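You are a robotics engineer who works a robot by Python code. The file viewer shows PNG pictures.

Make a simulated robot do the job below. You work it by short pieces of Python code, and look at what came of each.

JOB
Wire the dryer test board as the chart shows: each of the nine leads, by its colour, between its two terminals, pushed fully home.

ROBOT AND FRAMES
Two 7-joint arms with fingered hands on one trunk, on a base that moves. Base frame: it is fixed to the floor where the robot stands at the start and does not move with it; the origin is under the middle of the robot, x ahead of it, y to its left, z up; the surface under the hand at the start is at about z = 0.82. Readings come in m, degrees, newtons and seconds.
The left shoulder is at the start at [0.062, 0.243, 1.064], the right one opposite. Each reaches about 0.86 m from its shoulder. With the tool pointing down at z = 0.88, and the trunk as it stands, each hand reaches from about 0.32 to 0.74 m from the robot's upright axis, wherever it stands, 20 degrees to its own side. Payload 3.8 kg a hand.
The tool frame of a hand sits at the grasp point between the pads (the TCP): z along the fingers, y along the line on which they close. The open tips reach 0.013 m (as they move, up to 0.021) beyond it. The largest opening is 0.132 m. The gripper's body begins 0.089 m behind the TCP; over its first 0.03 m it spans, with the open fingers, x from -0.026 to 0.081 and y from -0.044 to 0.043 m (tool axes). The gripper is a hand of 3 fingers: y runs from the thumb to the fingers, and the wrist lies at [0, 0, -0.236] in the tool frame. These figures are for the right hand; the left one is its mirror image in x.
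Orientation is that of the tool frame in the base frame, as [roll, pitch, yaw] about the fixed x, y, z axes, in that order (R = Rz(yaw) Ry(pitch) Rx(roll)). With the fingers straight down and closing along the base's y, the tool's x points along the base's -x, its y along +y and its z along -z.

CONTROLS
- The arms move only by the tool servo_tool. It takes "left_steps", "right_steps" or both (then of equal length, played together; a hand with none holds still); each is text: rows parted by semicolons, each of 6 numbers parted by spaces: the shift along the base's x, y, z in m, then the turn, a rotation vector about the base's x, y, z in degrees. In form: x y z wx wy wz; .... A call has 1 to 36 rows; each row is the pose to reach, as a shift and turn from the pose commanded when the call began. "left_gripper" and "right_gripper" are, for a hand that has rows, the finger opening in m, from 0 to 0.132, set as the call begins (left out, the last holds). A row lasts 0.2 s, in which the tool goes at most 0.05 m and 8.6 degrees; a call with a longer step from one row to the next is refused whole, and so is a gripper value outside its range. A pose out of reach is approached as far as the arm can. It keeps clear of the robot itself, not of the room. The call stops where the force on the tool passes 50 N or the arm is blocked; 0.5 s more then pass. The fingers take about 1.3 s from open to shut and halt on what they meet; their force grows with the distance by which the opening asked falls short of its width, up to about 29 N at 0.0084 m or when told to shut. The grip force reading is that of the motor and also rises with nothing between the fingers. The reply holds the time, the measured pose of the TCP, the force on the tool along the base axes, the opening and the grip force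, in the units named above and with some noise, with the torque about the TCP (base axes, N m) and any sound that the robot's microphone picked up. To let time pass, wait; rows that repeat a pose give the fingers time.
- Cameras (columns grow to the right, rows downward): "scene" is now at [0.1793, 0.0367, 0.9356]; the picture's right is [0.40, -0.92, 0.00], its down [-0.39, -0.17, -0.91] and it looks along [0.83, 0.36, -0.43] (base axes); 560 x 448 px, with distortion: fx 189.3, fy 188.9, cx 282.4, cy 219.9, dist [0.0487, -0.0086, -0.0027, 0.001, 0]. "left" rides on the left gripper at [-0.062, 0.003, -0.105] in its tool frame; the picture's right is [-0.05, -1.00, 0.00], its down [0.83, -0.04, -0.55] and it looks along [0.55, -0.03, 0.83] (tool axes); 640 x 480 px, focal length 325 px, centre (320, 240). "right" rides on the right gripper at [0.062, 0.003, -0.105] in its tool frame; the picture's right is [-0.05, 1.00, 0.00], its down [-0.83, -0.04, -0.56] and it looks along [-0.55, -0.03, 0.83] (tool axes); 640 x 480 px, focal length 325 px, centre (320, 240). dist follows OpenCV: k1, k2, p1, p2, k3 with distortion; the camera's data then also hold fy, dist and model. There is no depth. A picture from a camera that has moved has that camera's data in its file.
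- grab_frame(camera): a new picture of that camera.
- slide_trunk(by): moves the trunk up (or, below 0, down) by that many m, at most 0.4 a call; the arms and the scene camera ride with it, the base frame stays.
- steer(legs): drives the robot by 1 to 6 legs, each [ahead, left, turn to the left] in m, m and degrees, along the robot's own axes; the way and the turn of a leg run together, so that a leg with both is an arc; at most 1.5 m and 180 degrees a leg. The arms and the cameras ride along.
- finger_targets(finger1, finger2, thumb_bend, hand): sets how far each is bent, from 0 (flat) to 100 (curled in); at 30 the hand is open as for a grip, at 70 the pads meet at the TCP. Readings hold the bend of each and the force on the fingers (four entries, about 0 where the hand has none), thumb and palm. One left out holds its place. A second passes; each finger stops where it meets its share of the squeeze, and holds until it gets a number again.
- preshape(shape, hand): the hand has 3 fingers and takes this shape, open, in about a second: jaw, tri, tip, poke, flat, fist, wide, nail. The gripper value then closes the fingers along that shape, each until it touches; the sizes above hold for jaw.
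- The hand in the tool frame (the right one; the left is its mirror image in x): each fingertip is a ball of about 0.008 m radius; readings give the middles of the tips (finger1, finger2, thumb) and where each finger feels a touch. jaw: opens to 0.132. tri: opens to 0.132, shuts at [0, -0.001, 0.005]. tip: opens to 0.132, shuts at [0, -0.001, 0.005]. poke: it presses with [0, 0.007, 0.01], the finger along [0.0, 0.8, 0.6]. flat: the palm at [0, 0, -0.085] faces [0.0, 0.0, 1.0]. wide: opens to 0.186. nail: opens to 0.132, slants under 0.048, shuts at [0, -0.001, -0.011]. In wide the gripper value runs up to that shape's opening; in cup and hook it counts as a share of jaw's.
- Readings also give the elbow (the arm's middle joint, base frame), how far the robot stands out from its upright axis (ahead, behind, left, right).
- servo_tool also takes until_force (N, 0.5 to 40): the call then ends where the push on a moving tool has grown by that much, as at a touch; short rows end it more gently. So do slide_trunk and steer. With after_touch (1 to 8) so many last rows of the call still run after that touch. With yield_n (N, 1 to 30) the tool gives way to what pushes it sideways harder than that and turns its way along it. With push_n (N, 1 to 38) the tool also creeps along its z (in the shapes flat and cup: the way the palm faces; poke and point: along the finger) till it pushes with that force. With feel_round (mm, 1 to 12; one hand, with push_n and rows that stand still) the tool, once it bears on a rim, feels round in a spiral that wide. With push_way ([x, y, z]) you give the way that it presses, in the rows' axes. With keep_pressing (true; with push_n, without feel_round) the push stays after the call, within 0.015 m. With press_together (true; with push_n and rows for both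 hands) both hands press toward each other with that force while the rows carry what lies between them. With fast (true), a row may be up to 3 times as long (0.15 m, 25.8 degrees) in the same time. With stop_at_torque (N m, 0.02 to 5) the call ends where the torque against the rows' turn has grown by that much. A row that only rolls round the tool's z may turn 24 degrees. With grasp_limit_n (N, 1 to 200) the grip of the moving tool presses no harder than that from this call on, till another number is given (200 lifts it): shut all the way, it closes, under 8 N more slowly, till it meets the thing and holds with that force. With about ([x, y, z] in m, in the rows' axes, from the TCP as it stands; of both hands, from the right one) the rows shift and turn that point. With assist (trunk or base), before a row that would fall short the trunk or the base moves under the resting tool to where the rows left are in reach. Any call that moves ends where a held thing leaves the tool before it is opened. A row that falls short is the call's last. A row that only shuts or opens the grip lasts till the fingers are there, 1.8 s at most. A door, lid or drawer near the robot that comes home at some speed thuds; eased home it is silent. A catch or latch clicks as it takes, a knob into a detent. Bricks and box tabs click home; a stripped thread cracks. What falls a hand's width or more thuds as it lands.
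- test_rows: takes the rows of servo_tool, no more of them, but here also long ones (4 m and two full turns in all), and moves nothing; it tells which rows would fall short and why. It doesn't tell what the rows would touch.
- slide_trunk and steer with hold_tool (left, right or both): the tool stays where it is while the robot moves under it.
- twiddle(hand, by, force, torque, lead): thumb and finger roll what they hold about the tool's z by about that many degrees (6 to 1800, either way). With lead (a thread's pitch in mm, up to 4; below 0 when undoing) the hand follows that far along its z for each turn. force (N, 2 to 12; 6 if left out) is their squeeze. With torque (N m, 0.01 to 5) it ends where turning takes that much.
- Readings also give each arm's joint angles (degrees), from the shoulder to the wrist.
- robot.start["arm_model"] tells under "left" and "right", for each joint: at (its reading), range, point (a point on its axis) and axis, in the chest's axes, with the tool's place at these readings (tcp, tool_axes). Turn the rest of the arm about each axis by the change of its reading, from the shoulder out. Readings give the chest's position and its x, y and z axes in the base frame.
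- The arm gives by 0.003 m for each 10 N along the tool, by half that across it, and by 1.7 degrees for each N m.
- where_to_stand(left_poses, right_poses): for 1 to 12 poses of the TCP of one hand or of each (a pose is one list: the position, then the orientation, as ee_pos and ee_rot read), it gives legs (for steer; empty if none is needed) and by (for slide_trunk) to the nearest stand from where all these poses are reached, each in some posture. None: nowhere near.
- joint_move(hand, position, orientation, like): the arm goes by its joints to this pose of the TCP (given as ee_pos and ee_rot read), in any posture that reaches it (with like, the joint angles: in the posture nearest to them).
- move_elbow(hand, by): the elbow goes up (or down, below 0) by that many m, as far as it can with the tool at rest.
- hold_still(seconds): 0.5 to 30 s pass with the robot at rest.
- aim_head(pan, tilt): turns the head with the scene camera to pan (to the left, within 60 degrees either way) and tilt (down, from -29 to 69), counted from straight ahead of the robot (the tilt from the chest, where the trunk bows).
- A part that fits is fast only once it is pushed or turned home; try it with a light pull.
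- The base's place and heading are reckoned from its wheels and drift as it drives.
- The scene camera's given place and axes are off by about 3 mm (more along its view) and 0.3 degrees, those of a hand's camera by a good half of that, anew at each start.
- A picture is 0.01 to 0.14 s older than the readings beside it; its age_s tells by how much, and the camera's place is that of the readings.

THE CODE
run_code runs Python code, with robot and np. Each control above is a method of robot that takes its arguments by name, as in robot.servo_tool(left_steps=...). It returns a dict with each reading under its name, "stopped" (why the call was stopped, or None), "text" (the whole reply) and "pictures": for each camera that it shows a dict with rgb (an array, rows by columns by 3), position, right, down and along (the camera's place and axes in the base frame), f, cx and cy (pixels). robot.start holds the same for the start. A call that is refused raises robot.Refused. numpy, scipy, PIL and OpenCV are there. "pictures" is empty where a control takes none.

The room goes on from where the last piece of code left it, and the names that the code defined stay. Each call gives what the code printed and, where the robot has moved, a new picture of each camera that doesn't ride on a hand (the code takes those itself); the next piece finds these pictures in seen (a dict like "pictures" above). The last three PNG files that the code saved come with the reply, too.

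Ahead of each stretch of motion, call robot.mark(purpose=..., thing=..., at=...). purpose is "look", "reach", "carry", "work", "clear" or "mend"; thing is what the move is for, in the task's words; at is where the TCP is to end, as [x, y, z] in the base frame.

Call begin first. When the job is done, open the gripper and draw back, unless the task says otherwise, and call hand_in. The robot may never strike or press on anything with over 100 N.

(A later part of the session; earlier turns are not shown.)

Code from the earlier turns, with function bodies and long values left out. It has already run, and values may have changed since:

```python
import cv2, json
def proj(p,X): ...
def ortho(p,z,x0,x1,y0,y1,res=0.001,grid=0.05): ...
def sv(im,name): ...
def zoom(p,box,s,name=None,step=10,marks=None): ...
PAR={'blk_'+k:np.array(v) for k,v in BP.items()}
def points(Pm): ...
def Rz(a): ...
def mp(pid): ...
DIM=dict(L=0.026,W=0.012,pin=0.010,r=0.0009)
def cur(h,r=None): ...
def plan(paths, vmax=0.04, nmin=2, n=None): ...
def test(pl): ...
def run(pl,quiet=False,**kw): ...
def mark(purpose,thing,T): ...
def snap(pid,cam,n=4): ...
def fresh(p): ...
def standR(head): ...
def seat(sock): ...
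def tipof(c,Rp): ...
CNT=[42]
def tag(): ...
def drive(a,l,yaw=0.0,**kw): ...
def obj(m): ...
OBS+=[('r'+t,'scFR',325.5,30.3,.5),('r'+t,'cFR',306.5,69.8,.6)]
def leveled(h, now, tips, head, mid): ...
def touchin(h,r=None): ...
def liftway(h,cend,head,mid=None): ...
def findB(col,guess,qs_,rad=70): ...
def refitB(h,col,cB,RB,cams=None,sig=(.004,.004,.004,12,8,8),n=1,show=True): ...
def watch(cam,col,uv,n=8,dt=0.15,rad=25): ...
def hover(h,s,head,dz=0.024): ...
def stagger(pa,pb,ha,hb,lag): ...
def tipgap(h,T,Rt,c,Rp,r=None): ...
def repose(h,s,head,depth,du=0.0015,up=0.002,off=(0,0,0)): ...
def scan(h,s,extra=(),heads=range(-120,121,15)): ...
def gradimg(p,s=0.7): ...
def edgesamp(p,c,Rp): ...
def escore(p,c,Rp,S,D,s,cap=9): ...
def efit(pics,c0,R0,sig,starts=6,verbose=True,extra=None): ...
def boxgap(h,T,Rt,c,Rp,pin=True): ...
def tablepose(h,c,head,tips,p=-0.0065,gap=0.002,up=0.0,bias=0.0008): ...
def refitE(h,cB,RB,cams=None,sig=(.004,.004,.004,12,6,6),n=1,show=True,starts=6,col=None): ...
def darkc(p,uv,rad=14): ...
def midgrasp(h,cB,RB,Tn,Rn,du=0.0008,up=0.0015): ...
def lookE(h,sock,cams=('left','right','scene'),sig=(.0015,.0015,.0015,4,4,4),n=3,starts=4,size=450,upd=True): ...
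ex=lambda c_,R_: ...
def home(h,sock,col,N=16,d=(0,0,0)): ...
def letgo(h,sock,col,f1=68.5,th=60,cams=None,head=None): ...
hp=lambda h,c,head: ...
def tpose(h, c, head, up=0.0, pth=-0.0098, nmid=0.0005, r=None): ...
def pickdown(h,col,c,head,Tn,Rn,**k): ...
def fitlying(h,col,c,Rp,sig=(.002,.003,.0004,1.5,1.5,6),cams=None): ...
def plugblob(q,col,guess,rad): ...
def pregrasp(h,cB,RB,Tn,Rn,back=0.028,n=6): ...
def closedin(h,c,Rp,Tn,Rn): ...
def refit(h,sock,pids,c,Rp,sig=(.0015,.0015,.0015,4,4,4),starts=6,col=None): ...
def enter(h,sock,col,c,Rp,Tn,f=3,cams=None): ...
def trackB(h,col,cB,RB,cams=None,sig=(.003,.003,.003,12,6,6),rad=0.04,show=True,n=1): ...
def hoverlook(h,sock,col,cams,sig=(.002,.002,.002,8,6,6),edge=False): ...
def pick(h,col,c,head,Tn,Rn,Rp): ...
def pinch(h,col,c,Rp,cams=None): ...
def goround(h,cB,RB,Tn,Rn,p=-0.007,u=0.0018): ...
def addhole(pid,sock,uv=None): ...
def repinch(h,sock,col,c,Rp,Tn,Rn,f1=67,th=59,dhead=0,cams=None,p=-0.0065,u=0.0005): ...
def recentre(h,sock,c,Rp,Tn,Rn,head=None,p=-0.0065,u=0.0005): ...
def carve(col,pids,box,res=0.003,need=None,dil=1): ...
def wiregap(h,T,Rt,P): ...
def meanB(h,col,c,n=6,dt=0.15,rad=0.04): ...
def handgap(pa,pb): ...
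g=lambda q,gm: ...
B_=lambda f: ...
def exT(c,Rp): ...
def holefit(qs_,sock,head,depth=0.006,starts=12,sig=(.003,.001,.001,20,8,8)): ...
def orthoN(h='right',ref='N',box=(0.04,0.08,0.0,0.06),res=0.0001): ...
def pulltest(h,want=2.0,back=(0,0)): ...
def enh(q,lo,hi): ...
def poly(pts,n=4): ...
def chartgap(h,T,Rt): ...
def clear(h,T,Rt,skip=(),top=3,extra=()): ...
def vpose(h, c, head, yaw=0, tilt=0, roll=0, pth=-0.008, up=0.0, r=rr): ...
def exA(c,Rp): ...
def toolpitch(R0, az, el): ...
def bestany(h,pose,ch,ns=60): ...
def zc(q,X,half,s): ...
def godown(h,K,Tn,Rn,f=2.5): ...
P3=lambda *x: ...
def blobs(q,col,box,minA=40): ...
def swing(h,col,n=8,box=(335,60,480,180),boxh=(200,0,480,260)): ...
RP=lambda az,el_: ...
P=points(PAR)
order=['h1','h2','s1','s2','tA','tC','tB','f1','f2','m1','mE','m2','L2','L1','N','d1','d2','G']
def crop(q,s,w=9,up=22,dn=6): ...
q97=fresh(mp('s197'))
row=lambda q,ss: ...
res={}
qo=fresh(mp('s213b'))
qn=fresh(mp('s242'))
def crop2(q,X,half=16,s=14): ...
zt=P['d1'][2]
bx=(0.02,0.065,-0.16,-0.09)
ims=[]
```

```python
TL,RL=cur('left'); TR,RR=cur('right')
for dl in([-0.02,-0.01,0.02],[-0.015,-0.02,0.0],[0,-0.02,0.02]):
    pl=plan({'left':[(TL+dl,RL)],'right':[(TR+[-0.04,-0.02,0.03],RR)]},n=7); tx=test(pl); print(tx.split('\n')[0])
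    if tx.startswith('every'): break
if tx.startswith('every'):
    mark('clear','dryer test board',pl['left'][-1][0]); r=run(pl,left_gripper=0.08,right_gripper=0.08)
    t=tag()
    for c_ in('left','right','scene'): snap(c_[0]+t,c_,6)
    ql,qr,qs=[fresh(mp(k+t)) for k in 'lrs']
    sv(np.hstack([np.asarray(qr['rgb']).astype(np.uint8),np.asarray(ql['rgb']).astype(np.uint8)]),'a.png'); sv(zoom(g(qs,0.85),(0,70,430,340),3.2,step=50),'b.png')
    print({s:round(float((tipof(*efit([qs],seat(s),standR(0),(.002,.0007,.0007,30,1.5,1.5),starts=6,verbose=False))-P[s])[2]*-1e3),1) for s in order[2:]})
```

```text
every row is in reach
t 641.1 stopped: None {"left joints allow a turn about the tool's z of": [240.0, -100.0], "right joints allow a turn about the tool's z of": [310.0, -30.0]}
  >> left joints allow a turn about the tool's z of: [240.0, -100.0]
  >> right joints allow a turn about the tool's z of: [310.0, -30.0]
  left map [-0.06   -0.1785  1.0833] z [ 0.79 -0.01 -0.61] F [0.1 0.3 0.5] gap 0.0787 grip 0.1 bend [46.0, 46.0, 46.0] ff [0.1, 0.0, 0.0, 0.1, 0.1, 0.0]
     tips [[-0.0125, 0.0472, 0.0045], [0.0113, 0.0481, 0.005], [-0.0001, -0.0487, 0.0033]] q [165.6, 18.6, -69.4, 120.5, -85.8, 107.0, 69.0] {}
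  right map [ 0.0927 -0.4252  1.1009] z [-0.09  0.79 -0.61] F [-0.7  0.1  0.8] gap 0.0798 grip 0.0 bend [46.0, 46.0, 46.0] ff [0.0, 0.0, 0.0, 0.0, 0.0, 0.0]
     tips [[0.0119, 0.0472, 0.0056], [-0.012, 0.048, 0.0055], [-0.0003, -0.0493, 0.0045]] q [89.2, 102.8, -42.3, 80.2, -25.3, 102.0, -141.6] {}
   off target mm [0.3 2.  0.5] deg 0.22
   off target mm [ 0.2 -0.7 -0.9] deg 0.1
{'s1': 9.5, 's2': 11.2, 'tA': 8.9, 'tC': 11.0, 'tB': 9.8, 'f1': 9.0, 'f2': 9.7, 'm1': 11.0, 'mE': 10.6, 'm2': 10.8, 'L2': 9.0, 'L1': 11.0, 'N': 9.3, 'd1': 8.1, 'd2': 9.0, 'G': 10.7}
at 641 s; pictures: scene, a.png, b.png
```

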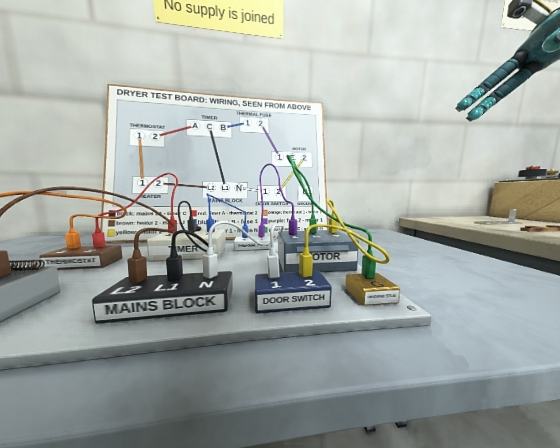

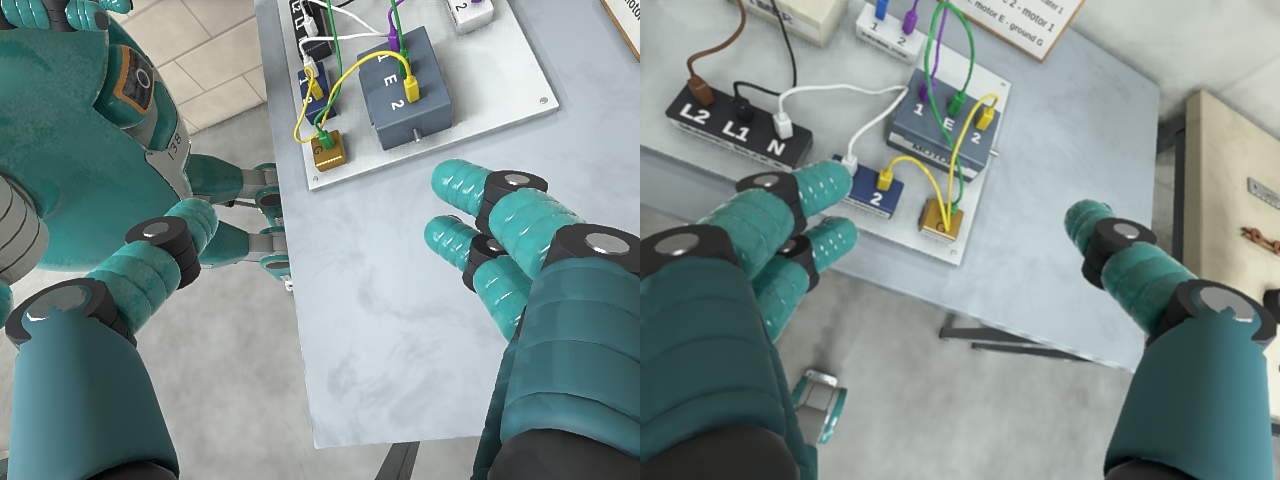

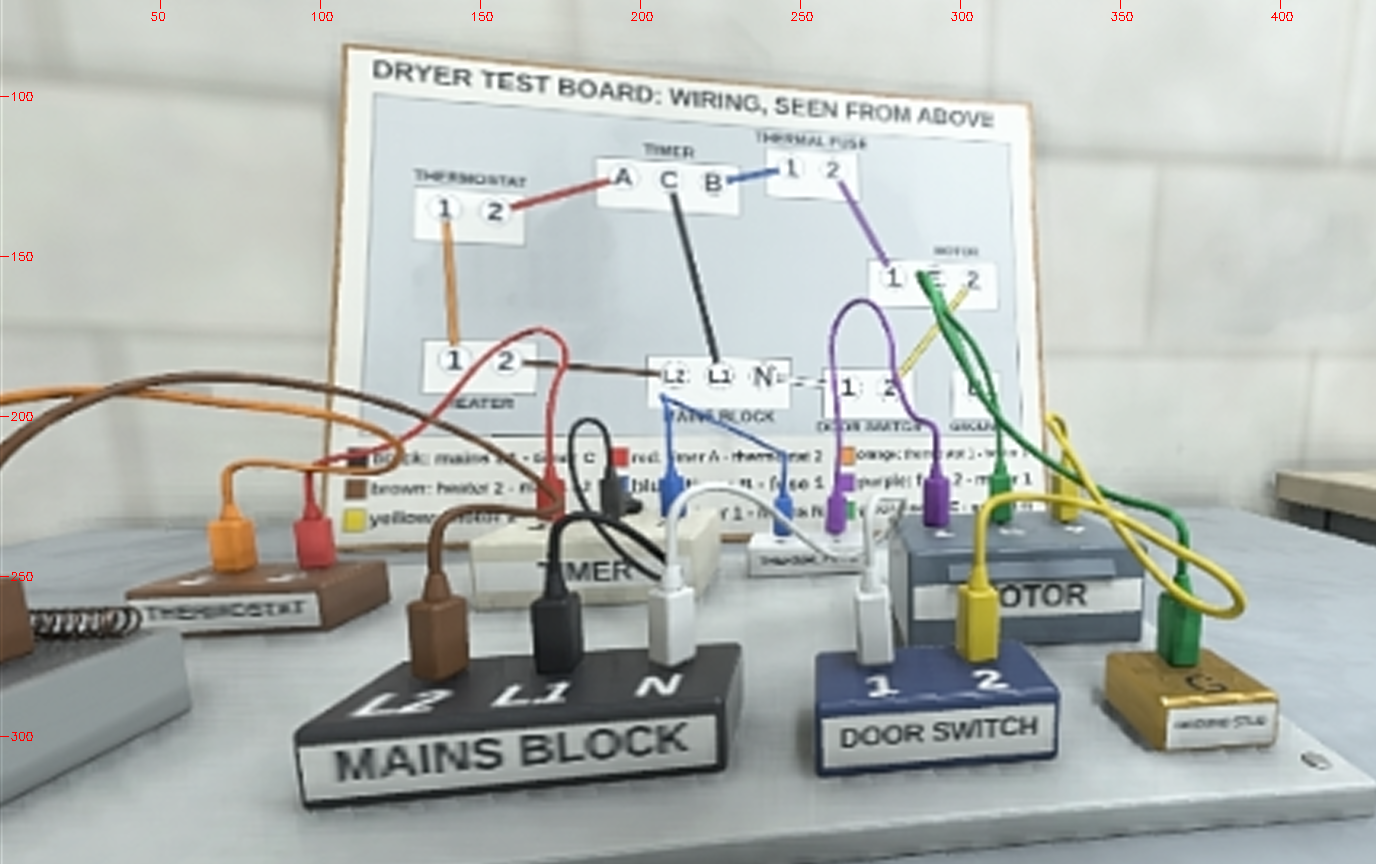

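```python
snap('s250','scene',24); qs=fresh(mp('s250'))
from scipy.ndimage import map_coordinates
def lowsil(q,s,head,gap,us):
    # lower silhouette of a rounded box standing gap over the socket
    r_=DIM['r']; hw=DIM['W']/2-r_; C=np.array([[x,y,gap+r_] for x in(-hw,hw) for y in(-hw,hw)])@Rz(np.radians(head)).T+P[s]
    uv=proj(q,C); sc=q['f']/((P[s]-q['position'])@q['along']); pts=np.vstack([p+sc*r_*np.c_[np.cos(np.linspace(0,6.28,24)),np.sin(np.linspace(0,6.28,24))] for p in uv])
    from scipy.spatial import ConvexHull
    H=pts[ConvexHull(pts).vertices]; out=[]
    for u in us:
        vs=[a[1]+(b[1]-a[1])*(u-a[0])/(b[0]-a[0]) for a,b in zip(H,np.roll(H,-1,0)) if (a[0]-u)*(b[0]-u)<=0 and a[0]!=b[0]]; out.append(max(vs))
    return np.array(out)
def foot(q,s,head,show=False):
    im=(np.asarray(q['rgb']).astype(float)/255); u0,v0=proj(q,P[s]); sc=q['f']/((P[s]-q['position'])@q['along'])/1000; us=u0+np.linspace(-3,3,7)*sc; v_0=lowsil(q,s,head,0,us); v_1=lowsil(q,s,head,0.001,us); ds=np.arange(-4,4.01,0.1); out=[]
    prof=np.array([[map_coordinates(im[...,k],[v+ds,np.full_like(ds,u)],order=3) for k in range(3)] for u,v in zip(us,v_0)]).mean(0)
    gr=np.linalg.norm(np.gradient(prof,axis=1),axis=0); m=np.abs(ds)<3; i=np.where(m)[0][gr[m].argmax()]; w=gr*(gr>0.6*gr[i])*(np.abs(ds-ds[i])<1.3); e=(w*ds).sum()/w.sum()
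    return round(float(e/(v_1-v_0).mean()),2)
HEADS={'L2':-27,'L1':-5,'N':48,'d1':3,'d2':10,'G':0}
for pid in('s213b','s241','s242','s250'):
    q=fresh(mp(pid)); print(pid,{s:foot(q,s,h_) for s,h_ in HEADS.items() if not(pid=='s213b' and s=='d2')})
sv(np.hstack([crop2(qs,seat(s),15,8) for s in HEADS]),'a.png')
```

```text
s213b {'L2': -2.32, 'L1': -2.71, 'N': 1.2, 'd1': -2.94, 'G': 0.56}
s241 {'L2': -2.43, 'L1': -2.99, 'N': -3.39, 'd1': -3.18, 'd2': -3.37, 'G': -0.25}
s242 {'L2': -2.43, 'L1': -2.99, 'N': -3.4, 'd1': -3.18, 'd2': -3.37, 'G': -0.25}
s250 {'L2': -2.53, 'L1': -2.95, 'N': -3.49, 'd1': -3.13, 'd2': -3.3, 'G': -0.25}
at 641 s; pictures: a.png
```

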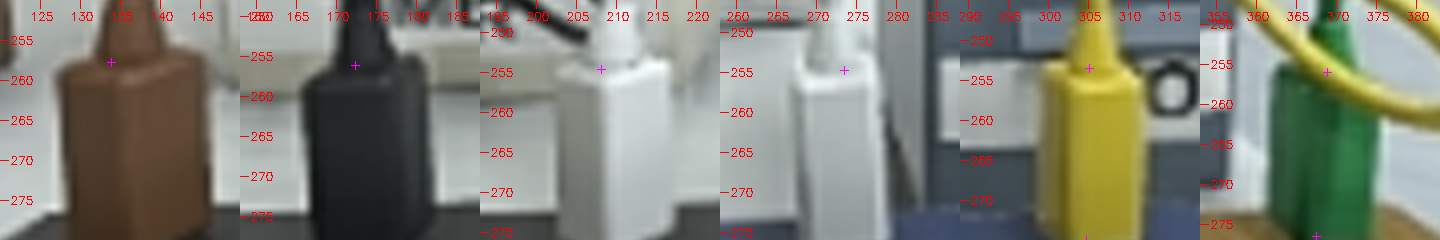

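```python
def foot(q,s,head):
    im=(np.asarray(q['rgb']).astype(float)/255); u0,v0=proj(q,P[s]); sc=q['f']/((P[s]-q['position'])@q['along'])/1000; us=u0+np.linspace(-3,3,7)*sc; v_0=lowsil(q,s,head,0,us); v_1=lowsil(q,s,head,0.001,us); ds=np.arange(-4,4.01,0.1)
    prof=np.array([[map_coordinates(im[...,k],[v+ds,np.full_like(ds,u)],order=3) for k in range(3)] for u,v in zip(us,v_0)]).mean(0)
    gr=np.linalg.norm(np.gradient(prof,axis=1),axis=0); m=(ds>-3)&(ds<1.0); i=np.where(m)[0][gr[m].argmax()]; w=gr*(gr>0.7*gr[i])*(np.abs(ds-ds[i])<1.0); e=(w*ds).sum()/w.sum()
    return round(float(e/(v_1-v_0).mean()),2)
for pid in('s213b','s241','s250'):
    q=fresh(mp(pid)); print(pid,{s:foot(q,s,h_) for s,h_ in HEADS.items() if not(pid=='s213b' and s=='d2')})
def crop3(q,s,hh):
    u,v=proj(q,P[s]); im=zoom(g(q,0.8),(int(u)-11,int(v)-9,int(u)+11,int(v)+8),11,step=5); sc=q['f']/((P[s]-q['position'])@q['along'])/1000; us=u+np.linspace(-5,5,21)*sc
    for gap,col in((0,(255,0,255)),(0.0024,(255,60,0))):
        for a,b in zip(us,lowsil(q,s,hh,gap,us)): cv2.circle(im,(int((a-int(u)+11)*11),int((b-int(v)+9)*11)),1,col,-1)
    return im
sv(np.vstack([np.hstack([crop3(fresh(mp(p_)),s,h_) for s,h_ in HEADS.items()]) for p_ in('s213b','s250')]),'a.png')
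```

```text
s213b {'L2': 1.0, 'L1': -0.11, 'N': 1.2, 'd1': 1.91, 'G': 0.31}
s241 {'L2': 1.11, 'L1': 0.18, 'N': 1.14, 'd1': 1.45, 'd2': 0.48, 'G': -0.25}
s250 {'L2': 1.06, 'L1': 0.18, 'N': 1.13, 'd1': 1.55, 'd2': 0.59, 'G': -0.25}
at 641 s; pictures: a.png
```

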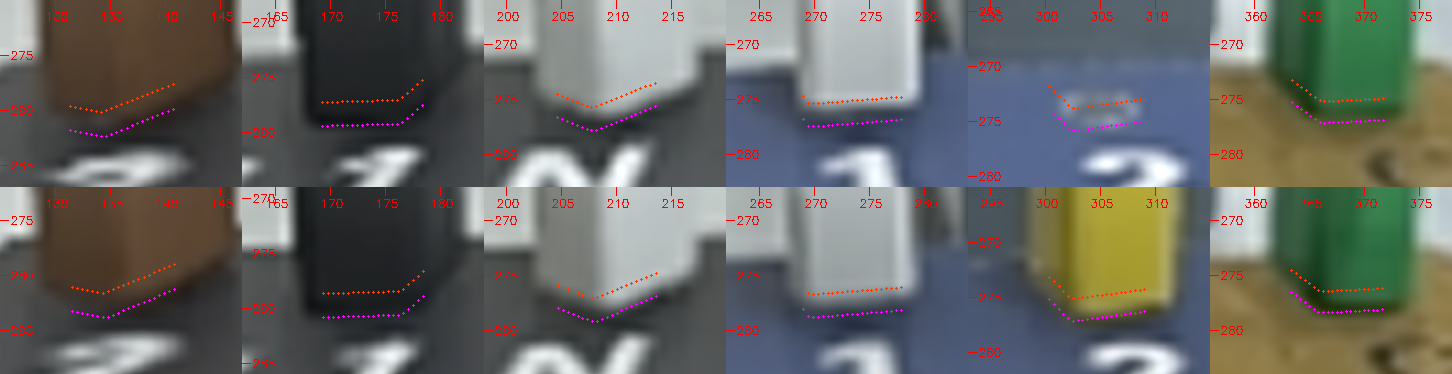

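Request:
hand_in()

```text
Handed in.
```

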